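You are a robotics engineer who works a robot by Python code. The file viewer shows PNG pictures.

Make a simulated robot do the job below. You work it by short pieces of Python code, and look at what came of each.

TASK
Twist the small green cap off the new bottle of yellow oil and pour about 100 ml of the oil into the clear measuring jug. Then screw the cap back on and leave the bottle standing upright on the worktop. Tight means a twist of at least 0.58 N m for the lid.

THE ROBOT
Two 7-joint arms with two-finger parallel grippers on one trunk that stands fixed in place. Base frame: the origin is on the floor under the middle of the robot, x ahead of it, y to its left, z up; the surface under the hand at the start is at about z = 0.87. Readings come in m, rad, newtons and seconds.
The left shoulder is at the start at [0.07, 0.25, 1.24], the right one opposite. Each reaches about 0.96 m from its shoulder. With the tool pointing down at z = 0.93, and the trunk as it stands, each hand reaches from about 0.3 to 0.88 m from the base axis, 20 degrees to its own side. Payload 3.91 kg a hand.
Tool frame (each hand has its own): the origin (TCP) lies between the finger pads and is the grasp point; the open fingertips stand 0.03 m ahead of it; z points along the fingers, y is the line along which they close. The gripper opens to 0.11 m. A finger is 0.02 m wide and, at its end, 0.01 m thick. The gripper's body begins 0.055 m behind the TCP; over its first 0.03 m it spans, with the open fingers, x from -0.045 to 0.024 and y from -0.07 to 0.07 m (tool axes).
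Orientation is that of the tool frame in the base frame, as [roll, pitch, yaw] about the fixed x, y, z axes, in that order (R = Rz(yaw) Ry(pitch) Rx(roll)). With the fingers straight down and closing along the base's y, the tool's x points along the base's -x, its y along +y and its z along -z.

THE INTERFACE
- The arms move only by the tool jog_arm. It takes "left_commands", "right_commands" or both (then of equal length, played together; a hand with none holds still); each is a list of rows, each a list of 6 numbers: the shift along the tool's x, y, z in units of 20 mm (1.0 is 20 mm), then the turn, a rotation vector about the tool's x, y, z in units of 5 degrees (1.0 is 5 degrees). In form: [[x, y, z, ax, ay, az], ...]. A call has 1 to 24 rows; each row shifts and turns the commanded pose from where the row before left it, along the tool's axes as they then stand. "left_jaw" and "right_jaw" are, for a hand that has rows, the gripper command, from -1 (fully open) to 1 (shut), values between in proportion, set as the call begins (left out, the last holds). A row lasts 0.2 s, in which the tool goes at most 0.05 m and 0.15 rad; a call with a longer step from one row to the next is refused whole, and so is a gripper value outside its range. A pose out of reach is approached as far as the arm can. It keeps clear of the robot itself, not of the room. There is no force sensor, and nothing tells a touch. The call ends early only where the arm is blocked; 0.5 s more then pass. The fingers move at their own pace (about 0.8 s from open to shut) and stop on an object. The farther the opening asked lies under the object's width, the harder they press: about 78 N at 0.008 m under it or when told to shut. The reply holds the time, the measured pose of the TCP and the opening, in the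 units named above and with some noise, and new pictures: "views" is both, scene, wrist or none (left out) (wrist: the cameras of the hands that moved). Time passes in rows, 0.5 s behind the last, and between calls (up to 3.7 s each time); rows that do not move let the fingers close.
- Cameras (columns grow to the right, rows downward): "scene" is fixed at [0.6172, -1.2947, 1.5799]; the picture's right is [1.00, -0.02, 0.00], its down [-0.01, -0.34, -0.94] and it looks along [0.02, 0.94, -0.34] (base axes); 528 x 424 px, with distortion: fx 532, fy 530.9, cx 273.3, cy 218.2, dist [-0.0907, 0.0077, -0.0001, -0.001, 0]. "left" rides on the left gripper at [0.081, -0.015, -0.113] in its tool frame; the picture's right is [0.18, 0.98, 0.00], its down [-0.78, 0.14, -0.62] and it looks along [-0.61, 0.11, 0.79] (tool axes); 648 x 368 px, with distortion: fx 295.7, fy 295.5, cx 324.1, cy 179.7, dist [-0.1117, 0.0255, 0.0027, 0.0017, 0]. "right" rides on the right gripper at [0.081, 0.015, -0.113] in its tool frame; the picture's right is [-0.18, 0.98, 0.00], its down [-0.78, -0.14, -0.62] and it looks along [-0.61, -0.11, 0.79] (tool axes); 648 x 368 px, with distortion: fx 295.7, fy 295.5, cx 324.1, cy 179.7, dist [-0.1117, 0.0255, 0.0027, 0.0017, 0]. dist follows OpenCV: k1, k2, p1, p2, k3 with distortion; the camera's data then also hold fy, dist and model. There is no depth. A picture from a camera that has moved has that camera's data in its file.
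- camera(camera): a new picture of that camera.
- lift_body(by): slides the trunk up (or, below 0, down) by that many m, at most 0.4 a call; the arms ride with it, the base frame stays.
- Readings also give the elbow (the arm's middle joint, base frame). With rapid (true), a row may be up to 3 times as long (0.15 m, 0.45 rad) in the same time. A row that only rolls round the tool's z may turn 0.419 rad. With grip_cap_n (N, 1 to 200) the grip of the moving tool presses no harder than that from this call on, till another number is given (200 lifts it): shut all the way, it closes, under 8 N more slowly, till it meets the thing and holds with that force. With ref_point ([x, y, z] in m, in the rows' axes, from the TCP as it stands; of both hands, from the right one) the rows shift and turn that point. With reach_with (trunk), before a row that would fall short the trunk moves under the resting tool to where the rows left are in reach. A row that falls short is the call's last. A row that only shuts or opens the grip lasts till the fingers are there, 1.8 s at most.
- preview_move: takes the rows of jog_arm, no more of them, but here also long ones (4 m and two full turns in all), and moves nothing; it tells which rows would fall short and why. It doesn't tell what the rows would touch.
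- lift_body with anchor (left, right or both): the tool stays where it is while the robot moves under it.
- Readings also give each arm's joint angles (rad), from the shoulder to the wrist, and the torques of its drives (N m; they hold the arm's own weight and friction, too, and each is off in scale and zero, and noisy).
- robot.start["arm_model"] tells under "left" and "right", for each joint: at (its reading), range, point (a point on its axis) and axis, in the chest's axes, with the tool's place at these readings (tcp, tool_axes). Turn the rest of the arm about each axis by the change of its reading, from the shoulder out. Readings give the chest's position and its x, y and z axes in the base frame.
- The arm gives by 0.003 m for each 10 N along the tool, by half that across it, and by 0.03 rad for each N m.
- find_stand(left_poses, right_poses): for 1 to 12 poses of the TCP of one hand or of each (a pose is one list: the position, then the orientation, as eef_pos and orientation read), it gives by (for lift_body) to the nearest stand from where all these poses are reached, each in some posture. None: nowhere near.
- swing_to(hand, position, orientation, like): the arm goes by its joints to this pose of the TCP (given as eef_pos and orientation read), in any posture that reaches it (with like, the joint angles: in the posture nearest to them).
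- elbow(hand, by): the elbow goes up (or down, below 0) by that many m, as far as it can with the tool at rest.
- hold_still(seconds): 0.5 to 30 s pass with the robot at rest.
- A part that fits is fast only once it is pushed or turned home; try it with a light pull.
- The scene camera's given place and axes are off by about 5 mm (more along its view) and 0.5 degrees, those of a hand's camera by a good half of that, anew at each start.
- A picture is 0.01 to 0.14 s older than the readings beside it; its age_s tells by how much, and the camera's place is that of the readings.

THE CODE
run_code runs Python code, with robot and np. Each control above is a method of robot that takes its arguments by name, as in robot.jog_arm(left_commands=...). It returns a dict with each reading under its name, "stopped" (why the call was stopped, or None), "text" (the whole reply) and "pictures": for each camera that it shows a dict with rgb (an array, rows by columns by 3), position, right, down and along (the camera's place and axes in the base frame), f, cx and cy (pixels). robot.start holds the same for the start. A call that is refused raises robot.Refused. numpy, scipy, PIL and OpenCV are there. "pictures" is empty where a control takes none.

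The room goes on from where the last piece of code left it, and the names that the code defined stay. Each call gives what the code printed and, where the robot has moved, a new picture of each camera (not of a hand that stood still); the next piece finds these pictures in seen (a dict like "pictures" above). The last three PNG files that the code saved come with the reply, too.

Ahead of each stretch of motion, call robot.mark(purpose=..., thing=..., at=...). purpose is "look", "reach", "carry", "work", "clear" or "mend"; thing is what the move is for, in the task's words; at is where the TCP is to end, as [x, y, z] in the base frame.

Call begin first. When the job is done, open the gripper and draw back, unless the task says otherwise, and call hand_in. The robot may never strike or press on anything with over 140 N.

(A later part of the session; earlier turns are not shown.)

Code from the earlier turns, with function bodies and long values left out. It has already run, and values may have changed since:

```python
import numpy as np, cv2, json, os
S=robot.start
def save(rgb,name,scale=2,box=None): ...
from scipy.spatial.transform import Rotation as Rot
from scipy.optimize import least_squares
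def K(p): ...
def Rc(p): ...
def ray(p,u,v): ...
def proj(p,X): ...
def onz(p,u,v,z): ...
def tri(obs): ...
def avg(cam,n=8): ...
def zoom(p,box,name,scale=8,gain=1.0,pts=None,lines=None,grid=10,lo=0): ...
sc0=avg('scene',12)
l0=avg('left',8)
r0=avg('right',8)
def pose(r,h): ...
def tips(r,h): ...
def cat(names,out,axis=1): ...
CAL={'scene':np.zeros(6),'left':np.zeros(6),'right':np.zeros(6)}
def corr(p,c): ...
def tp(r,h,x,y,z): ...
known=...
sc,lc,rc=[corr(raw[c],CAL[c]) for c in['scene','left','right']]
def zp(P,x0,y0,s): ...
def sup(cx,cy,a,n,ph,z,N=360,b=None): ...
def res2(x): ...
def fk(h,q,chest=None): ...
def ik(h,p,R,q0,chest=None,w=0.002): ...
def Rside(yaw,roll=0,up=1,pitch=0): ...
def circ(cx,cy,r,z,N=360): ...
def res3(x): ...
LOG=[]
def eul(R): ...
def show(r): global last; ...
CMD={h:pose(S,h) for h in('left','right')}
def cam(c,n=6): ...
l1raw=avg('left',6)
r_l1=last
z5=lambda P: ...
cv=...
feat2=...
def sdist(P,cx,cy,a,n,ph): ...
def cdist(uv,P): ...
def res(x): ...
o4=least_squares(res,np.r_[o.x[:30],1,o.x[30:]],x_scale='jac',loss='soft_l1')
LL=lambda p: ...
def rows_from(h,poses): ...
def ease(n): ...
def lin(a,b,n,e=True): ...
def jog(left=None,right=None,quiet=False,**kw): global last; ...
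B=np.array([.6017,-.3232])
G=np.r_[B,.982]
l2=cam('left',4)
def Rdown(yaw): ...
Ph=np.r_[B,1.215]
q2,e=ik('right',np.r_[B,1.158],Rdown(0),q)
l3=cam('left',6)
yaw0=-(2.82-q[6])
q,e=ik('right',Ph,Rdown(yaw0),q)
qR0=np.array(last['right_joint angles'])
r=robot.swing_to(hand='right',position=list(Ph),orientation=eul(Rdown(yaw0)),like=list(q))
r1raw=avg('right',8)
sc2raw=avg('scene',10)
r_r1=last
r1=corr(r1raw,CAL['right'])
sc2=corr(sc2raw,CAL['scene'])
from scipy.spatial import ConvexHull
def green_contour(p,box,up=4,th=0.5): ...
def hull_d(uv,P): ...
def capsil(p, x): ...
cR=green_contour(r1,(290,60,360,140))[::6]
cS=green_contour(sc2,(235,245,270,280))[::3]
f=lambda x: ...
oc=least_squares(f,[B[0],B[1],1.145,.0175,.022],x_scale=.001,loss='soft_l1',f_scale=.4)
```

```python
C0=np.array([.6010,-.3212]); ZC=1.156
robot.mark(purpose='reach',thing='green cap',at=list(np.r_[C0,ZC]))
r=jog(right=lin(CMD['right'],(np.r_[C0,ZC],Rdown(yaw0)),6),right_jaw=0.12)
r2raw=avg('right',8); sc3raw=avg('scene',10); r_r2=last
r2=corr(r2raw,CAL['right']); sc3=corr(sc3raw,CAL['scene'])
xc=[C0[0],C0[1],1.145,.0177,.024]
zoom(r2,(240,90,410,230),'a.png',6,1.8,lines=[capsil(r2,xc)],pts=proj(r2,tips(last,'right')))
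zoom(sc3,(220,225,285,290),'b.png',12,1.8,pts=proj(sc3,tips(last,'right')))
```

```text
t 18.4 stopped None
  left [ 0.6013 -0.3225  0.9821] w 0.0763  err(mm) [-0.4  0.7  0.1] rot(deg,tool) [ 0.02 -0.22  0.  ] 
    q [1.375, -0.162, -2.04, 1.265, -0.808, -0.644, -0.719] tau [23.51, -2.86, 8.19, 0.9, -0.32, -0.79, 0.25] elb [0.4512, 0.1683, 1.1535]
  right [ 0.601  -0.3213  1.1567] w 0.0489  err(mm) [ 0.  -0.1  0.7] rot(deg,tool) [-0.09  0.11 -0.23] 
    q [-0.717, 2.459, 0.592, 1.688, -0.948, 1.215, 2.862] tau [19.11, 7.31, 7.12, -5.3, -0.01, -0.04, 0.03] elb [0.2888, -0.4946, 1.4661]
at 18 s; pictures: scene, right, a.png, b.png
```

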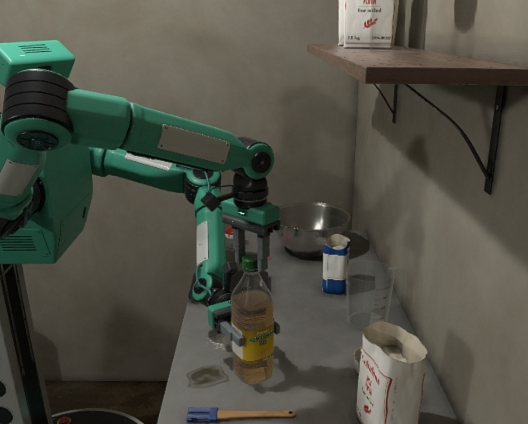

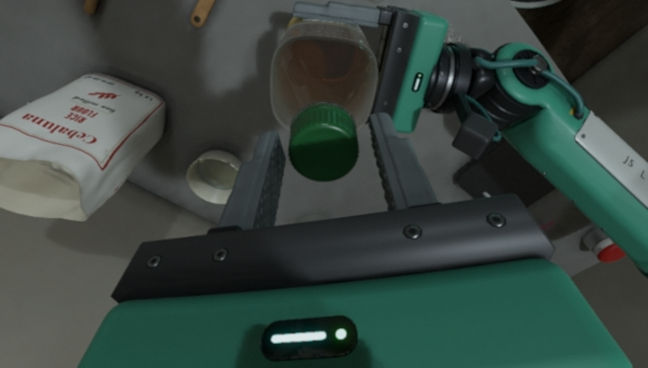

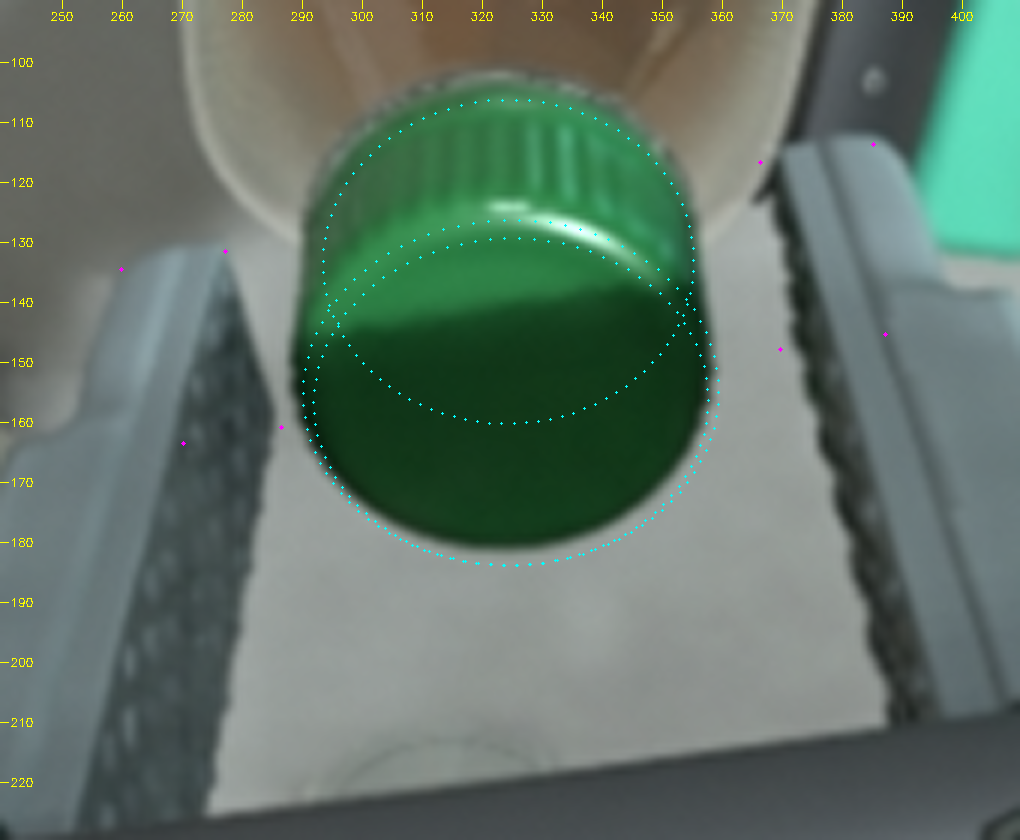

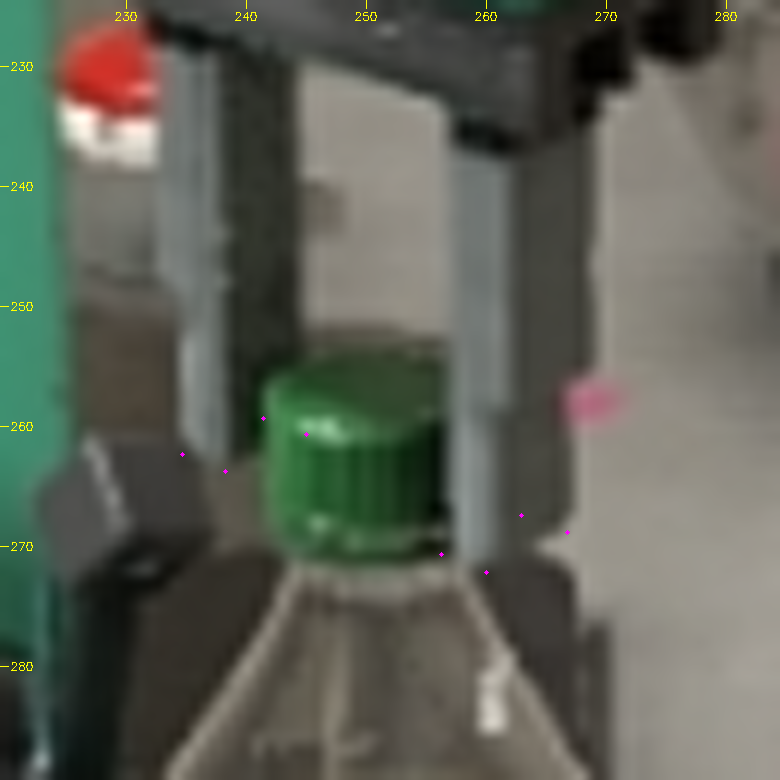

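```python
z6=lambda P:zp(P,240,90,6)
cR2=z6([(293,375),(305,440),(350,500),(430,540),(510,549),(590,535),(660,490),(700,425),(709,370),(300,280),(701,280),(305,215),(330,150),(400,93),(500,72),(600,92),(665,150),(692,215)])
cR1=zp([(284,400),(300,470),(360,535),(420,560),(470,566),(540,553),(610,505),(648,440),(656,385),(648,320),(290,320),(300,270),(330,205),(390,155),(470,136),(550,155),(610,205),(638,265)],260,50,7)
cS2=zp([(133,290),(133,450),(490,290),(492,450),(310,172),(310,545),(200,520),(420,520),(200,200),(420,197)],235,245,20)
tipsR2=[(.01,-1,*z6([(224,243)])[0]),(-.01,-1,*z6([(276,415)])[0]),(.01,1,*z6([(780,147)])[0])]
def tpp(p,h,v):  # tool point from the camera's own reported pose
    c={'right':([.081,.015,-.113]),'left':([.081,-.015,-.113])}[h]
    return None
def resc(x):
    cr=x[:6]; cs=x[6:12]; dw,dz=x[12:14]; cp=x[14:19]
    a,b_,s=corr(r1raw,cr),corr(r2raw,cr),corr(sc2raw,cs); s3=corr(sc3raw,cs); a0=corr(r0,cr)
    out=list(hull_d(capsil(a,cp),cR1)/.5)+list(hull_d(capsil(b_,cp),cR2)/.5)+list(hull_d(capsil(s,cp),cS2)/.4)
    for xx,sg,u,v in tipsR2: out+=list((proj(b_,tp(r_r2,'right',xx,sg*(r_r2['right_gripper_width']/2+dw),.03+dz))[0]-[u,v])/.5)
    for c,h,xx,sg,u,v in known:
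        if c=='right': out+=list((proj(a0,tp(S,h,xx,sg*(.055+dw),.03+dz))[0]-[u,v])/.5)
        if c=='scene': out+=list((proj(corr(sc0,cs),tp(S,h,xx,sg*(.055+dw),.03+dz))[0]-[u,v])/.5)
    w=r_r2['right_gripper_width']/2+dw
    out+=[(proj(s3,tp(r_r2,'right',.01,w+.01,.03+dz))[0,0]+proj(s3,tp(r_r2,'right',-.01,-w-.01,.03+dz))[0,0]-234.4-267.3)/.5]
    out+=list((proj(s,tp(r_r1,'right',.01,-.055-dw,.03+dz))[0]-[269.8,247.6])/.5)+list((proj(s,tp(r_r1,'right',-.01,.055+dw,.03+dz))[0]-[233.6,230.7])/.5)
    out+=list(cr[:3]/.002)+list(cr[3:]/.004)+list((cs[:3]-CAL['scene'][:3])/.003)+list((cs[3:]-CAL['scene'][3:])/.003)+[dw/.001,dz/.0015]
    return np.array(out)
oc=least_squares(resc,np.r_[CAL['right'],CAL['scene'],.001,-.002,xc],x_scale='jac',loss='soft_l1')
print(oc.cost,oc.x[:6],oc.x[6:12],oc.x[12:14],oc.x[14:]);print(oc.fun.round(1))
print('sd',np.sqrt(np.diag(np.linalg.inv(oc.jac.T@oc.jac)))[12:])
p,R=pose(last,'right');print(R.T@(oc.x[14:17]-p))
```

```text
55.206150902049444 [-0.0003  0.0062  0.0005 -0.0345  0.0041  0.0041] [ 0.0047 -0.0045  0.0032  0.0024 -0.0032  0.0042] [0.0011 0.0003] [ 0.6001 -0.3233  1.1445  0.0181  0.0243]
[-1.2  0.6  1.1  1.   1.2  1.3  0.7  0.2 -0.3  0.1 -0.4 -0.2 -0.2  0.   0.3  0.4  0.6  0.6 -3.  -0.7  0.4 -0.2 -0.6  0.2 -0.2 -1.7 -2.6 -0.6 -0.9  2.3  2.6
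  0.7 -0.9  0.6  0.3  0.3 -0.4  0.  -0.5 -0.4  0.5 -0.1 -1.1 -1.1 -0.7 -0.8 -2.5  2.3 -1.4  5.6 -0.3  3.4  3.2 -5.4  1.4 -3.5  0.1 -4.4 -0.5 -0.2  0.4  0.5
 -0.2  0.1  0.7  0.4  0.  -1.8 -1.2  0.  -1.8 -0.1  3.1  0.3 -8.6  1.   1.  -0.1  0.3 -0.   0.5 -0.1  0.1  1.1  0.2]
sd [0.0004 0.0013 0.0005 0.0005 0.0016 0.0002 0.0007]
[ 0.0021 -0.0007  0.0122]
at 18 s; pictures: none, as the robot has not moved
```

```python
for nm,p,r,h in [('r0',r0,S,'right'),('r1',r1raw,r_r1,'right'),('r2',r2raw,r_r2,'right'),('l0',l0,S,'left'),('l1',l1raw,r_l1,'left')]:
    P,R=pose(r,h); print(nm,R.T@(p['position']-P),R.T@p['right'],R.T@p['along'],p['age_s'])
for i in range(3):
    q=robot.camera(camera='right'); p=q['pictures']['right']; print(p['position'],p['along'],p['age_s'],q['text'][:300],q['taken'])
p=seen['right'];print(p['position'],p['along'],p['age_s'])
print(open('now.json').read()[:1500])
```

```text
r0 [ 0.0806  0.0148 -0.1142] [-0.178  0.984  0.002] [-0.6045 -0.111   0.7889] 0.042
r1 [ 0.0804  0.0151 -0.113 ] [-0.1783  0.984   0.0006] [-0.6062 -0.1103  0.7876] 0.052
r2 [ 0.0822  0.0152 -0.111 ] [-0.1796  0.9838 -0.0025] [-0.608  -0.1091  0.7864] 0.022
l0 [ 0.08   -0.0134 -0.1115] [ 0.1767  0.9842 -0.0001] [-0.6063  0.109   0.7878] 0.039
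l1 [ 0.0794 -0.0168 -0.1124] [ 0.1778  0.984  -0.0002] [-0.6072  0.1099  0.787 ] 0.022
[ 0.5354 -0.3727  1.2679] [ 0.4829  0.3823 -0.7878] 0.022 taken 
[ 0.5354 -0.3727  1.2679] [ 0.4829  0.3823 -0.7878] 0.022 taken 
[ 0.5354 -0.3727  1.2679] [ 0.4829  0.3823 -0.7878] 0.022 taken 
[ 0.5354 -0.3727  1.2679] [ 0.4829  0.3823 -0.7878] 0.022
{"scene": "pics/110_scene", "right": "pics/110_right", "left": "pics/110_left"}
at 18 s; pictures: none, as the robot has not moved
```

```python
MOUNT={'right':(np.array([.081,.015,-.113]),np.array([-.1786,.9839,0]),np.array([-.6065,-.1101,.7874])),
       'left':(np.array([.081,-.015,-.113]),np.array([.1786,.9839,0]),np.array([-.6065,.1101,.7874]))}
def rigid(p,r,h):
    P,R=pose(r,h); m=MOUNT[h]; q=dict(p); q['position']=P+R@m[0]; q['right']=R@m[1]; q['along']=R@m[2]; q['down']=np.cross(q['along'],q['right']); return q
r_l2=[x for x in LOG if abs(x['time_s']-7.3)<.06][0]; r_l3=[x for x in LOG if abs(x['time_s']-9.5)<.06][0]
raw={'scene':sc0,'left':rigid(l0,S,'left'),'right':rigid(r0,S,'right'),'l1':rigid(l1raw,r_l1,'left'),'r1':rigid(r1raw,r_r1,'right'),'r2':rigid(r2raw,r_r2,'right'),'l2':rigid(l2,r_l2,'left')}
camof={'scene':'scene','left':'left','right':'right','l1':'left','r1':'right','r2':'right','l2':'left'}
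feat3=[list(f) for f in feat2]
feat3[1]=feat3[1]+[('r1',214.3,13.5),('r2',195.5,20.5)]
cv3=[(c,k,P) for c,k,P in cv if k!=1]
cv3+=[('l2',0,zp([(452,320),(490,355),(550,378),(620,390),(720,400),(790,403),(850,396)],0,0,2))]
def res(x):
    cal={c:x[6*i:6*i+6] for i,c in enumerate(['scene','left','right'])}
    C={c:corr(raw[c],cal[camof[c]]) for c in raw}
    dw,dz,zt=x[18:21]; b=x[21:30]; cp=x[30:35]; X=x[35:].reshape(-1,3); out=[]
    for i,(f,P) in enumerate(zip(feat3,X)):
        for c,u,v in f: out+=list((proj(C[c],P)[0]-[u,v])/(1.5 if (i==1 and c in('r1','r2')) else .7))
    for c,h,xx,s,u,v in known: out+=list((proj(C[c],tp(S,h,xx,s*(.055+dw),.03+dz))[0]-[u,v])/0.5)
    out+=list(x[:3]/[.004,.004,.007])+list(x[3:6]/.007)
    for i in(1,2): out+=list(x[6*i:6*i+3]/.002)+list(x[6*i+3:6*i+6]/.004)
    out+=[dw/.001,dz/.0015,(X[2,2]-zt)/.0005,(X[3,2]-zt)/.0005,(X[1,2]-zt-.008)/.004,(X[5,2]-zt-.003)/.002,(zt-.87)/.005]
    out+=list((X[6,:2]-X[7,:2])/.0005)+list((X[0,:2]-b[:2])/.0003)+[(X[0,2]-cp[2])/.0003]+list((cp[:2]-b[:2])/.001)
    for c,k,P in cv3:
        a=b[2] if k<2 else b[7]
        out+=list(cdist(proj(C[c],sup(b[0],b[1],a,b[3],b[4],b[5+k//2],500,b=a*b[8])),P)/.7)
    s=C['scene']
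    out+=list(hull_d(capsil(C['r1'],cp),cR1)/.5)+list(hull_d(capsil(C['r2'],cp),cR2)/.5)+list(hull_d(capsil(s,cp),cS2)/.4)
    w=r_r2['right_gripper_width']/2+dw
    for xx,sg,u,v in tipsR2: out+=list((proj(C['r2'],tp(r_r2,'right',xx,sg*w,.03+dz))[0]-[u,v])/.5)
    out+=[(proj(s,tp(r_r2,'right',.01,w+.01,.03+dz))[0,0]+proj(s,tp(r_r2,'right',-.01,-w-.01,.03+dz))[0,0]-234.4-267.3)/.5]
    out+=list((proj(s,tp(r_r1,'right',.01,-.055-dw,.03+dz))[0]-[269.8,247.6])/.5)+list((proj(s,tp(r_r1,'right',-.01,.055+dw,.03+dz))[0]-[233.6,230.7])/.5)
    return np.array(out)
x0=np.r_[CAL['scene'],np.zeros(12),.001,-.001,.868,.601,-.323,.0395,3.6,.54,1.002,1.05,.038,1,xc,o4.x[31:]]
o5=least_squares(res,x0,x_scale='jac',loss='soft_l1')
print(o5.cost,o5.x[:18].reshape(3,6),o5.x[18:21]);print(o5.x[21:30],np.degrees(o5.x[25]));print('cap',o5.x[30:35]);print(o5.x[35:].reshape(-1,3));print(np.round(o5.fun,1))
print('sd',np.sqrt(np.diag(np.linalg.inv(o5.jac.T@o5.jac)))[18:35])
p,R=pose(last,'right');print(R.T@(o5.x[30:33]-p))
```

```text
75.97966163712086 [[ 0.0026 -0.0023  0.0099 -0.0002 -0.0048  0.0046]
 [ 0.0031 -0.0024  0.0061  0.0067  0.0084 -0.0022]
 [-0.0009 -0.0008 -0.0008  0.0045  0.0002  0.0003]] [0.0011 0.0003 0.87  ]
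[ 0.6007 -0.3243  0.0413  3.3279  0.5891  1.0041  1.0512  0.0381  0.9903] 33.753056506476
cap [ 0.6004 -0.323   1.1456  0.0181  0.0241]
[[ 0.6005 -0.3245  1.1455]
 [ 0.6775 -0.4619  0.8773]
 [ 0.55   -0.3492  0.87  ]
 [ 0.4217  0.5139  0.87  ]
 [ 0.5283  0.3843  0.9254]
 [ 0.8874 -0.1205  0.8735]
 [ 0.5796 -0.3635  0.9324]
 [ 0.5795 -0.3635  0.9975]
 [ 0.5701 -0.2936  1.0002]
 [ 0.5866 -0.2842  1.0004]
 [ 0.572  -0.2973  0.9313]
 [ 0.588  -0.2875  0.9313]]
[ 0.2 -0.7  0.5  0.8  4.8  0.9  0.1  0.1  0.9  0.7 -0.9 -0.8  0.8 -0.7 -0.5 -0.1  0.1  1.8  0.   0.3  0.5  0.4  0.7 -0.1  0.  -0.3 -0.9  0.2 -0.   0.4 -0.2
  0.4  0.1  0.3 -0.2  0.   0.3 -0.1 -0.4  0.3 -0.1  0.5  0.   0.1  0.1  0.  -0.2 -0.3 -0.2 -0.  -0.3 -1.  -0.5 -0.1 -0.  -0.  -0.  -0.  -0.6 -0.2 -0.   1.1
  0.5 -1.7 -0.2  0.4  0.7 -0.4  0.  -0.1 -0.6  0.2 -0.9  0.  -0.   0.8 -0.7  0.3  0.3  0.4  0.6 -0.6  1.4 -0.  -0.7  0.7  1.5 -1.2  3.   1.7  2.1 -0.5 -0.4
 -0.4 -0.4  1.1  0.   0.1  1.1  0.2 -0.   0.  -0.2  0.2  0.   0.1 -0.1 -0.6 -0.7 -0.4 -0.3  1.3 -0.9 -0.1 -0.2 -0.5 -0.5 -0.4 -0.3  0.6 -1.2 -0.1  0.4 -0.1
 -0.2 -1.8 -0.6 -0.5 -0.9  0.5  0.7 -0.9 -0.2  0.2  0.9 -0.3 -0.2  0.  -0.7 -0.4  0.2  1.6  1.4  0.3  1.1 -1.1 -0.   1.8  1.3  0.6 -1.7  0.1  0.6  0.4  0.7
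 -0.3 -1.1  0.   0.  -1.5 -0.8  0.2  1.   0.1  0.6  1.6  1.7  2.1  2.1  1.8 -0.1  4.2  5.5  4.8 -0.7 -0.2  0.  -0.9 -0.8 -0.5  0.4  0.1 -1.9 -0.5  0.1  0.3
  0.6  0.8  0.5  0.2  0.1  0.7 -1.  -1.4 -1.4 -0.8 -0.2  0.2  0.6  1.  -1.5  0.2  1.1  0.4 -0.1  0.3 -0.5 -2.1 -2.8  0.7 -0.9  3.   3.2  1.4 -0.3  0.7  0.1
 -0.   0.1  0.5 -1.1 -0.9  0.3  0.1 -0.7 -1.1 -0.7 -1.2 -1.3 -1.1 -0.2  0.6 -0.5  0.4  0.3 -1.3 -0.4 -0.1 -1.1]
sd [0.0002 0.0006 0.0012 0.0004 0.0006 0.0006 0.1424 0.0159 0.0005 0.0007 0.0005 0.0154 0.0003 0.0003 0.0007 0.0001 0.0006]
[ 0.0016 -0.0007  0.0111]
at 18 s; pictures: none, as the robot has not moved
```

```python
for i,c in enumerate(['scene','left','right']): CAL[c]=o5.x[6*i:6*i+6]
def cam(c,n=6):
    p=avg(c,n)
    if c!='scene': p=rigid(p,last,c)
    return corr(p,CAL[c])
C0=np.array([.6005,-.3229]); ZC=1.156
robot.mark(purpose='reach',thing='green cap',at=list(np.r_[C0,ZC]))
r=jog(right=[(np.r_[C0,ZC],Rdown(yaw0))],right_jaw=0.12) if False else None
r=jog(right=[(np.r_[C0,ZC],Rdown(yaw0))]*5,right_jaw=1,grip_cap_n=70)
rA=cam('right',6); sA=cam('scene',10)
robot.mark(purpose='work',thing='green cap',at=list(np.r_[C0,ZC+.003]))
PITCH=0.003
def twist(a0,a1,n,z0=None,e=True,pitch=None):
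    z0=ZC if z0 is None else z0; pitch=PITCH if pitch is None else pitch
    return [(np.r_[C0,z0+pitch*a/360],Rdown(yaw0+np.radians(a))) for a in a0+(a1-a0)*(ease(n) if e else np.arange(1,n+1)/n)]
r=jog(right=twist(0,45,9))
rB=cam('right',6); sB=cam('scene',10)
zoom(rA,(260,90,390,200),'t1.png',5,1.8); zoom(rB,(260,90,390,200),'t2.png',5,1.8);cat(['t1.png','t2.png'],'a.png')
zoom(sA,(225,235,280,290),'t1.png',11,1.8); zoom(sB,(225,235,280,290),'t2.png',11,1.8);cat(['t1.png','t2.png'],'b.png');os.remove('t1.png');os.remove('t2.png')
```

```text
t 19.5 stopped None
  left [ 0.6013 -0.3226  0.9821] w 0.0763  err(mm) [-0.4  0.6  0.1] rot(deg,tool) [-0.1  -0.22  0.01] 
    q [1.375, -0.162, -2.04, 1.264, -0.808, -0.644, -0.719] tau [22.6, -1.42, 9.29, 1.75, -0.06, -1.0, 0.16] elb [0.4512, 0.1683, 1.1535]
  right [ 0.6011 -0.321   1.1564] w 0.0352  err(mm) [0.6 1.9 0.4] rot(deg,tool) [-0.09  0.11 -0.23] 
    q [-0.717, 2.457, 0.59, 1.688, -0.948, 1.215, 2.861] tau [18.9, 7.99, 7.02, -5.35, -0.15, 0.38, 0.07] elb [0.2888, -0.4946, 1.4661]
t 21.6 stopped None
  left [ 0.6017 -0.3229  0.9821] w 0.0763  err(mm) [0.  0.3 0.1] rot(deg,tool) [ 0.08 -0.33  0.05] 
    q [1.372, -0.164, -2.04, 1.258, -0.812, -0.644, -0.717] tau [22.94, -2.4, 8.01, 1.34, -0.4, -0.91, 0.26] elb [0.4555, 0.1647, 1.1525]
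  right [ 0.6013 -0.3215  1.1569] w 0.0352  err(mm) [0.8 1.4 0.5] rot(deg,tool) [-0.21 -0.17 -0.04] 
    q [-0.787, 2.389, 0.716, 1.686, -1.038, 1.29, 2.131] tau [18.27, 7.48, 6.72, -4.6, -0.22, 0.26, 0.02] elb [0.294, -0.5124, 1.4428]
at 22 s; pictures: scene, right, left, a.png, b.png
```

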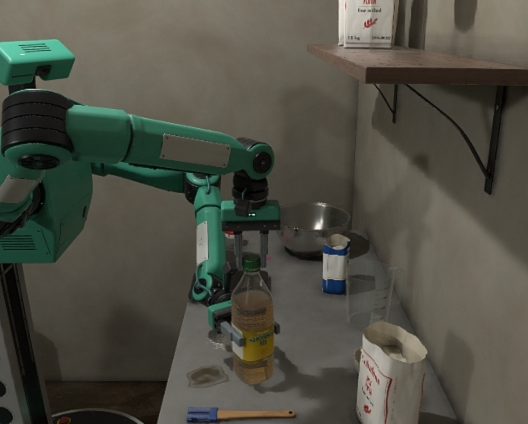

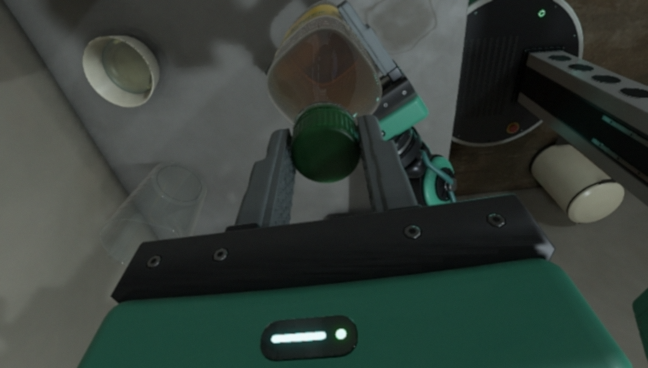

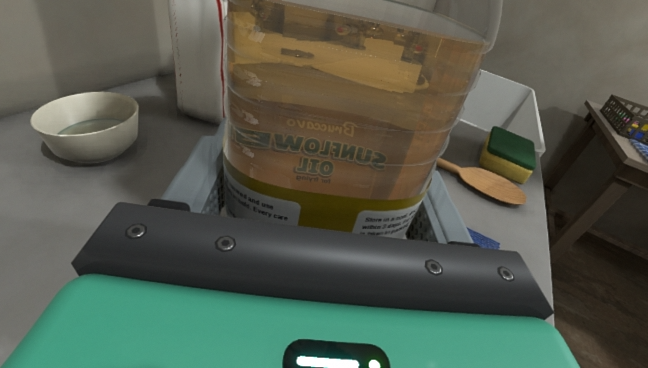

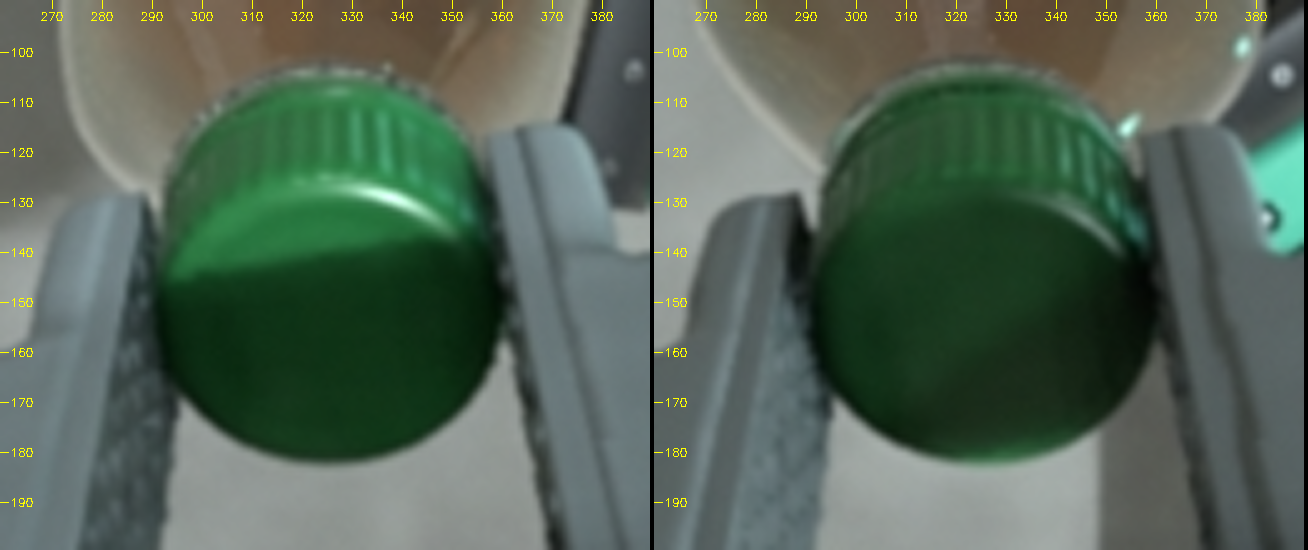

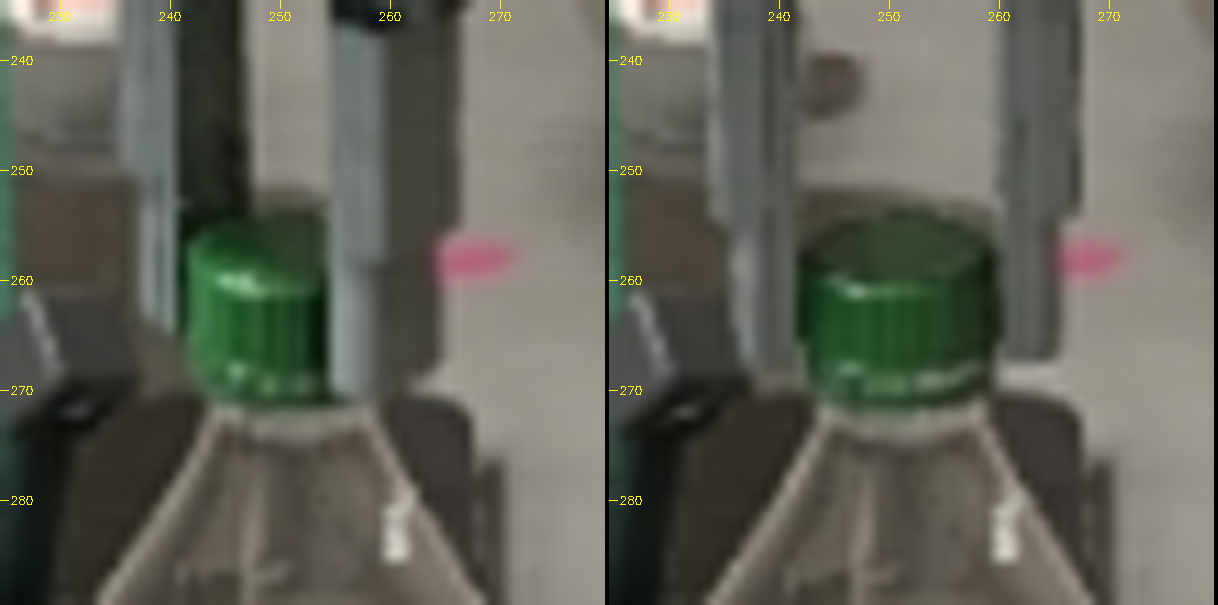

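```python
CC=np.array([.6007,-.3226]); OFF=np.array([.0013,0,0])
def capPose(a,z): 
    R=Rdown(yaw0+np.radians(a)); return (np.r_[CC,z]-R@OFF,R)
def twist(a0,a1,z0,z1,n,e=True):
    return [capPose(a0+(a1-a0)*s,z0+(z1-z0)*s) for s in (ease(n) if e else np.arange(1,n+1)/n)]
path=twist(45,325,1.1567,1.1600,24)
pv=robot.preview_move(right_commands=rows_from('right',path)); print(pv['text'])
robot.mark(purpose='work',thing='green cap',at=list(path[-1][0]))
if 'every row is in reach' in pv['text']:
    r=jog(right=path,rapid=True)
    rC=cam('right',6); sC=cam('scene',10)
    zoom(rB,(260,90,390,200),'t1.png',5,1.8); zoom(rC,(260,90,390,200),'t2.png',5,1.8);cat(['t1.png','t2.png'],'a.png')
    zoom(sB,(225,235,280,290),'t1.png',11,1.8); zoom(sC,(225,235,280,290),'t2.png',11,1.8);cat(['t1.png','t2.png'],'b.png');os.remove('t1.png');os.remove('t2.png')
```

```text
every row is in reach
t 26.7 stopped None
  left [ 0.6017 -0.3227  0.9821] w 0.0762  err(mm) [0.  0.5 0.1] rot(deg,tool) [-0.05 -0.27 -0.02] 
    q [1.374, -0.162, -2.039, 1.262, -0.81, -0.644, -0.717] tau [23.02, -3.27, 8.49, 1.16, -0.54, -1.01, 0.33] elb [0.4506, 0.1667, 1.155]
  right [ 0.6018 -0.3217  1.1589] w 0.0352  err(mm) [-0.2  0.6 -1.1] rot(deg,tool) [-0.32  0.06 -0.11] 
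    q [-0.962, 2.286, 1.004, 1.681, -1.194, 1.452, -2.683] tau [19.97, 7.29, 9.34, -3.56, 0.04, -0.1, 0.14] elb [0.3006, -0.5412, 1.3883]
at 27 s; pictures: scene, right, left, a.png, b.png
```

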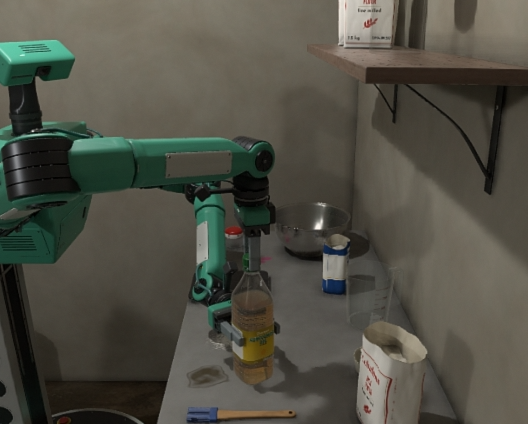

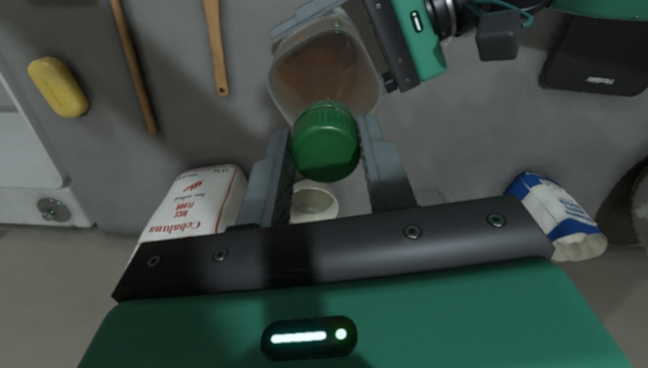

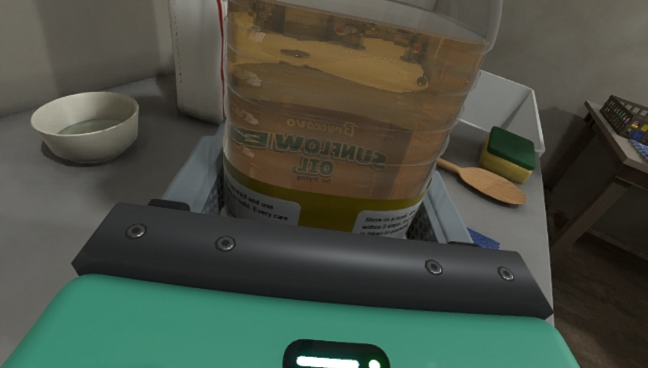

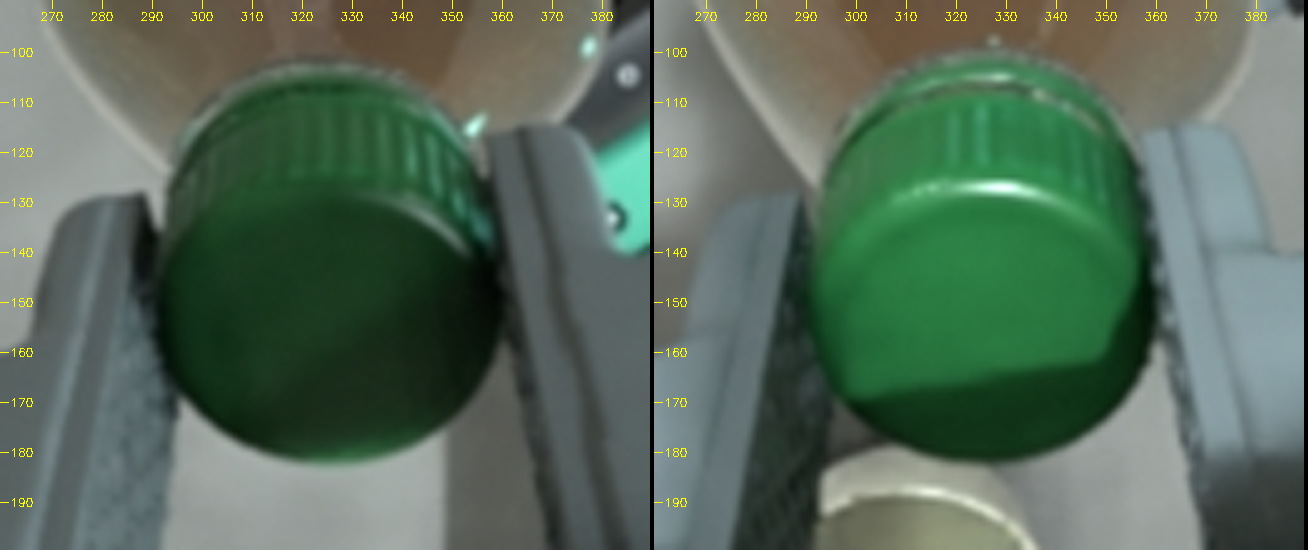

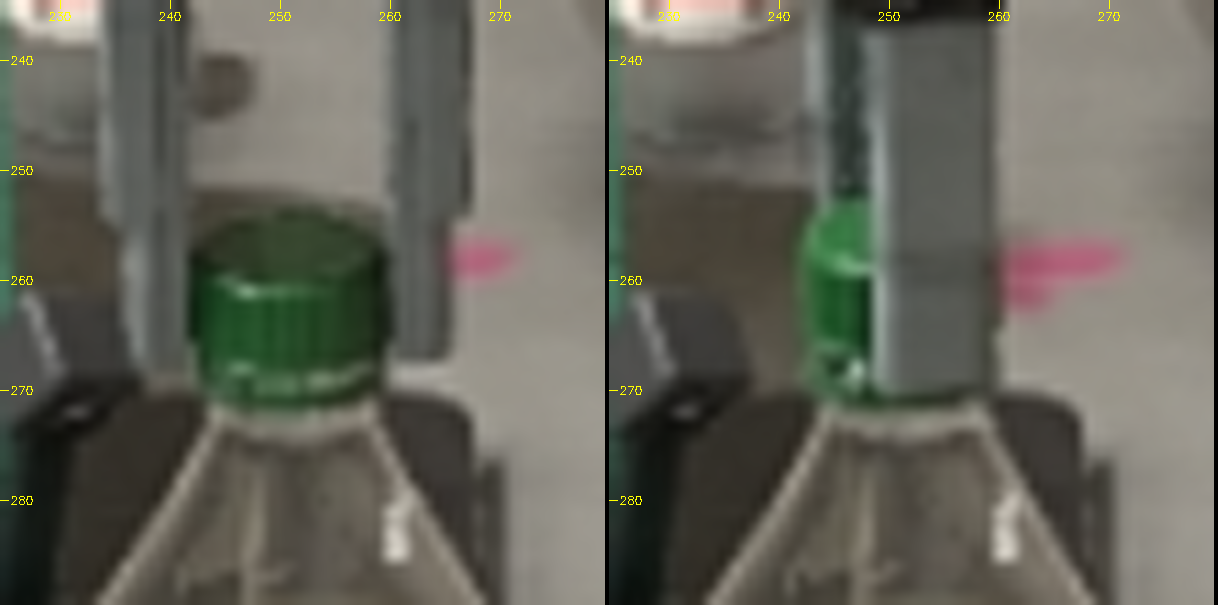

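```python
path=twist(325,337,1.1600,1.1640,4)
robot.mark(purpose='work',thing='green cap',at=list(path[-1][0]))
r=jog(right=path)
rD=cam('right',6); sD=cam('scene',10)
zoom(rC,(260,90,390,200),'t1.png',5,1.8); zoom(rD,(260,90,390,200),'t2.png',5,1.8);cat(['t1.png','t2.png'],'a.png')
zoom(sC,(225,235,280,290),'t1.png',11,1.8); zoom(sD,(225,235,280,290),'t2.png',11,1.8);cat(['t1.png','t2.png'],'b.png');os.remove('t1.png');os.remove('t2.png')
```

```text
t 27.8 stopped None
  left [ 0.6017 -0.3227  0.9821] w 0.0762  err(mm) [0.  0.5 0.1] rot(deg,tool) [-0.15 -0.22  0.01] 
    q [1.374, -0.162, -2.039, 1.264, -0.81, -0.644, -0.717] tau [23.11, -2.63, 9.28, 2.33, -0.35, -0.78, 0.2] elb [0.4506, 0.1667, 1.155]
  right [ 0.6024 -0.3221  1.1652] w 0.0352  err(mm) [ 0.5 -0.1  1.2] rot(deg,tool) [-0.09 -0.    0.2 ] 
    q [-0.962, 2.285, 1.018, 1.679, -1.197, 1.464, -2.885] tau [19.71, 6.59, 9.41, -3.33, 0.13, 0.05, 0.06] elb [0.3006, -0.5412, 1.3883]
at 28 s; pictures: scene, right, left, a.png, b.png
```

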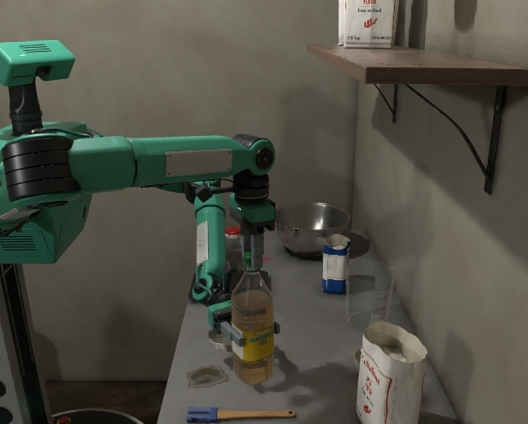

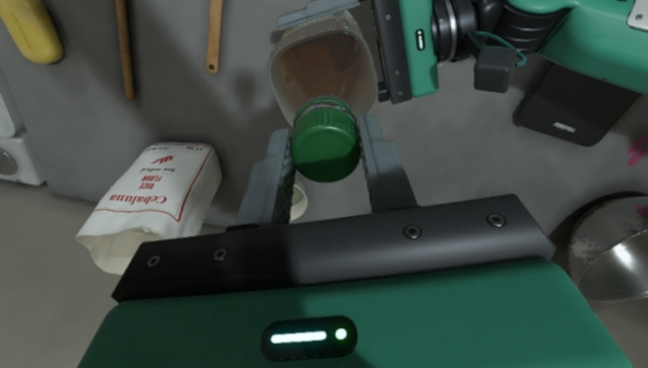

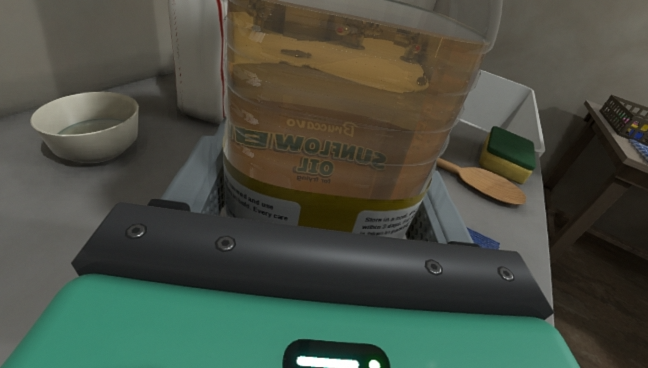

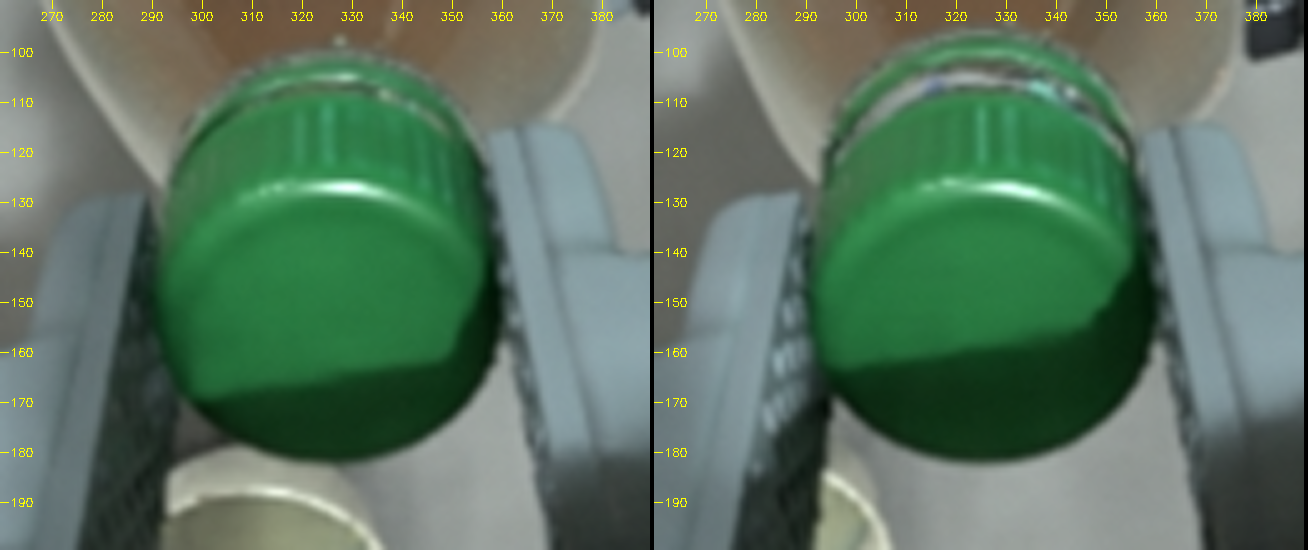

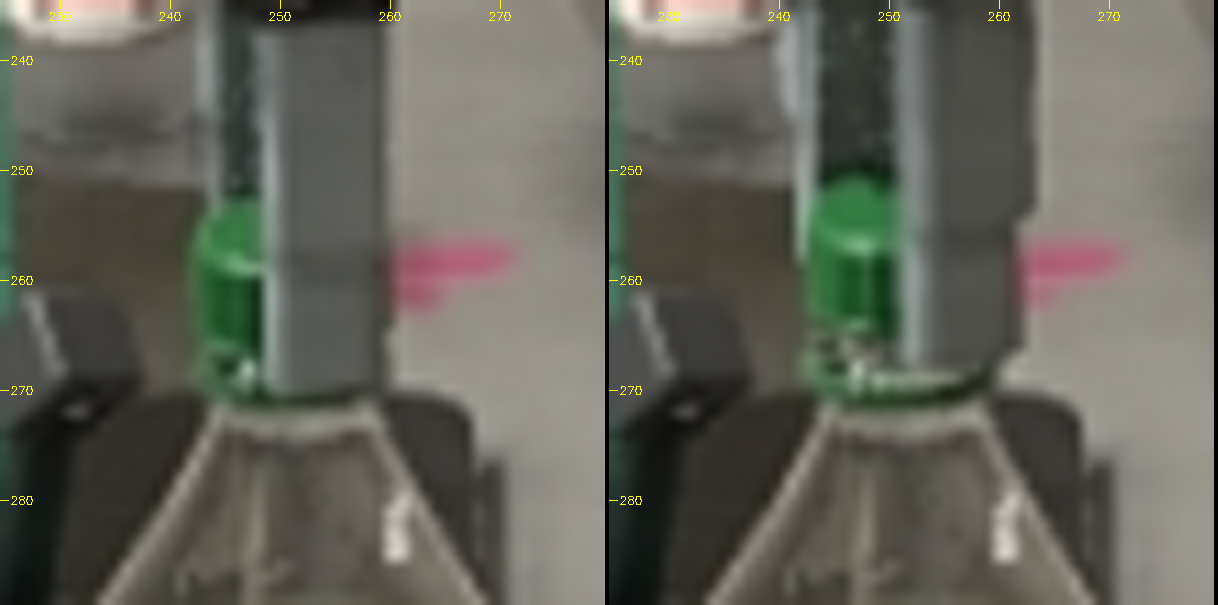

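```python
path=lin(CMD['right'],capPose(337,1.245),8)
robot.mark(purpose='carry',thing='green cap',at=list(path[-1][0]))
r=jog(right=path)
rE=cam('right',8); sE=cam('scene',16); lE=cam('left',8); r_E=last
zoom(rE,(260,0,400,140),'a.png',7,1.8)
zoom(sE,(220,245,285,320),'b.png',14,1.8,grid=5)
```

```text
t 29.8 stopped None
  left [ 0.6017 -0.3227  0.9821] w 0.0762  err(mm) [0.  0.5 0.1] rot(deg,tool) [ 0.13 -0.22  0.01] 
    q [1.374, -0.162, -2.039, 1.262, -0.81, -0.644, -0.717] tau [23.53, -2.56, 7.95, 1.22, -0.47, -0.61, 0.27] elb [0.4506, 0.1667, 1.155]
  right [ 0.6015 -0.3217  1.2451] w 0.0352  err(mm) [-0.4  0.3  0.1] rot(deg,tool) [-0.09 -0.    0.2 ] 
    q [-0.866, 2.32, 1.063, 1.593, -1.115, 1.602, -2.92] tau [19.96, 7.12, 8.89, -3.67, 0.03, -0.01, 0.11] elb [0.2951, -0.5301, 1.4181]
at 30 s; pictures: scene, right, a.png, b.png
```

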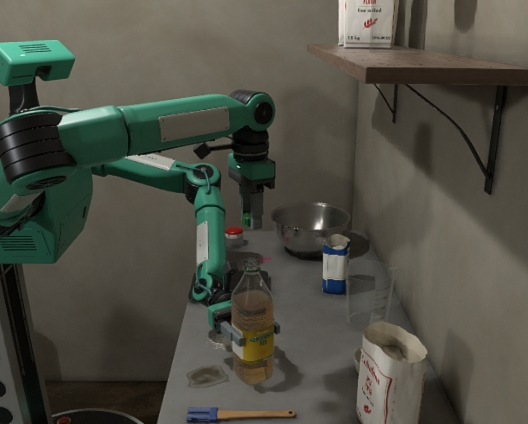

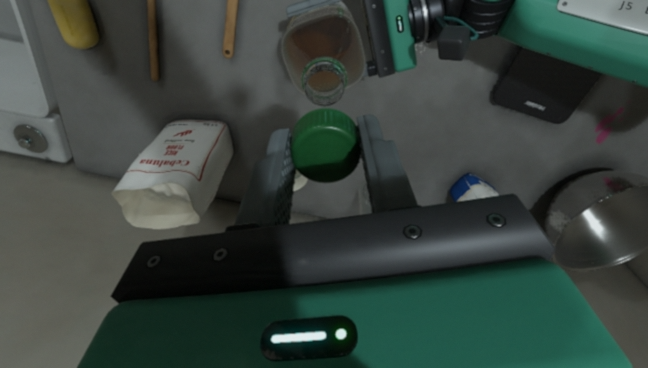

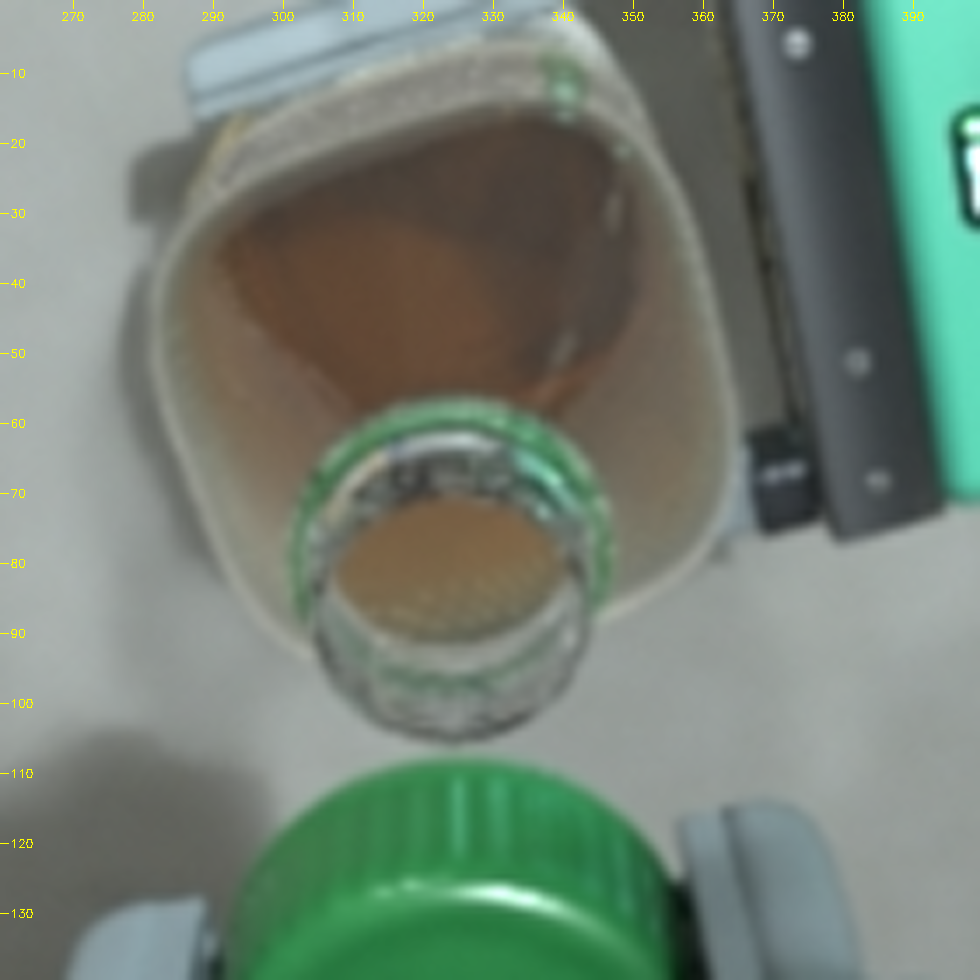

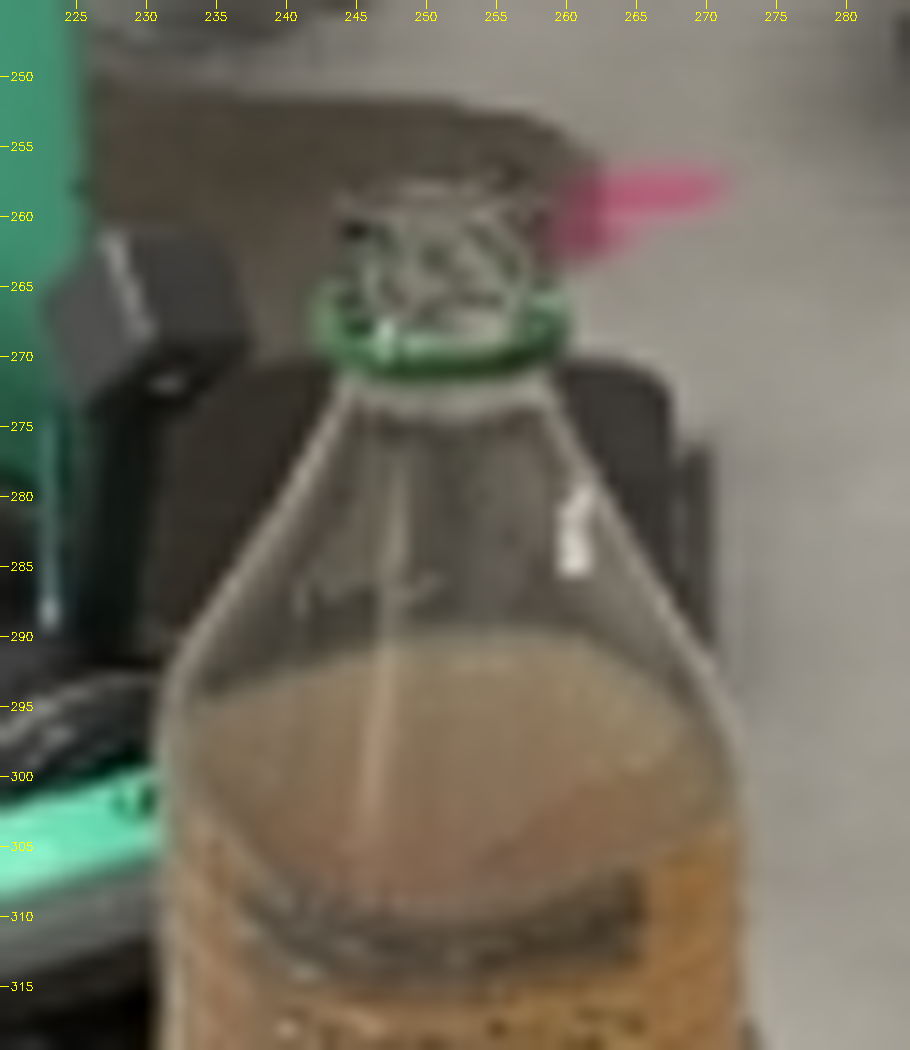

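```python
ZT=0.8695; BC=np.array([.6007,-.3235]); PH=np.radians(31.5)
silS=zp([(335,385),(300,460),(250,545),(200,620),(170,680),(157,750),(158,900),(545,385),(585,460),(640,545),(690,620),(722,690),(740,770),(743,900)],220,245,14)
silL=zp([(203,578),(222,530),(250,465),(290,405),(350,360),(430,318),(350,758),(420,762),(490,778),(560,783),(630,762),(700,722)],0,0,8)
lc=corr(rigid(l0,S,'left'),CAL['left'])
zk=np.array([1.03,1.05,1.06,1.07,1.085,1.10,1.112,1.12])
def prof(x,z):
    a=np.interp(z,zk,x[:8]); n=np.interp(z,[1.06,1.12],[3.5,x[8]]); return a,n
def sil_d(p,x,P,c):
    d=np.min([hull_d(proj(p,sup(c[0],c[1],*prof(x,z),PH,z,90)),P) for z in np.linspace(1.02,1.12,51)],0); return d
def f(x): return np.r_[sil_d(sE,x,silS,BC+x[9:11]),sil_d(lc,x,silL,BC+x[11:13]),(x[8]-2)*.5,(x[0]-.039)*1000,(x[1]-.039)*1000,x[9:13]*500,np.diff(np.diff(x[:8])/np.diff(zk))*1.0]
op=least_squares(f,np.r_[.039,.039,.038,.036,.03,.023,.017,.0155,2,0,0,0,0],x_scale=np.r_[np.full(8,.001),.3,np.full(4,.001)]); print(op.x,op.fun.round(1))
zoom(rE,(260,0,400,140),'a.png',7,1.8,lines=[proj(rE,circ(*CC,r_,1.143,50)) for r_ in(.0135,.0155)]+[proj(rE,sup(*BC,.038,3.5,PH,1.051,90))])
zoom(lE,(200,0,540,230),'b.png',4,1.6,lines=[proj(lE,sup(*BC,a,3.5,PH,z,180)) for a,z in((.038,1.051),(.0395,1.003))],grid=20)
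```

```text
[ 0.0385  0.039   0.0379  0.0338  0.0269  0.02    0.0155  0.0125  1.6048  0.0012 -0.001  -0.0002 -0.001 ] [ 0.2 -0.1 -0.4 -0.4 -0.8 -0.9 -0.5 -0.3 -0.1  0.   0.3 -0.3 -0.7 -0.5  0.   0.4 -0.1  0.2  0.4  0.2  0.1 -0.3  0.3  0.2  0.5  0.3 -0.2 -0.5  0.   0.6 -0.5
 -0.1 -0.5 -0.1 -0.3 -0.  -0.   0.1  0. ]
at 30 s; pictures: a.png, b.png
```

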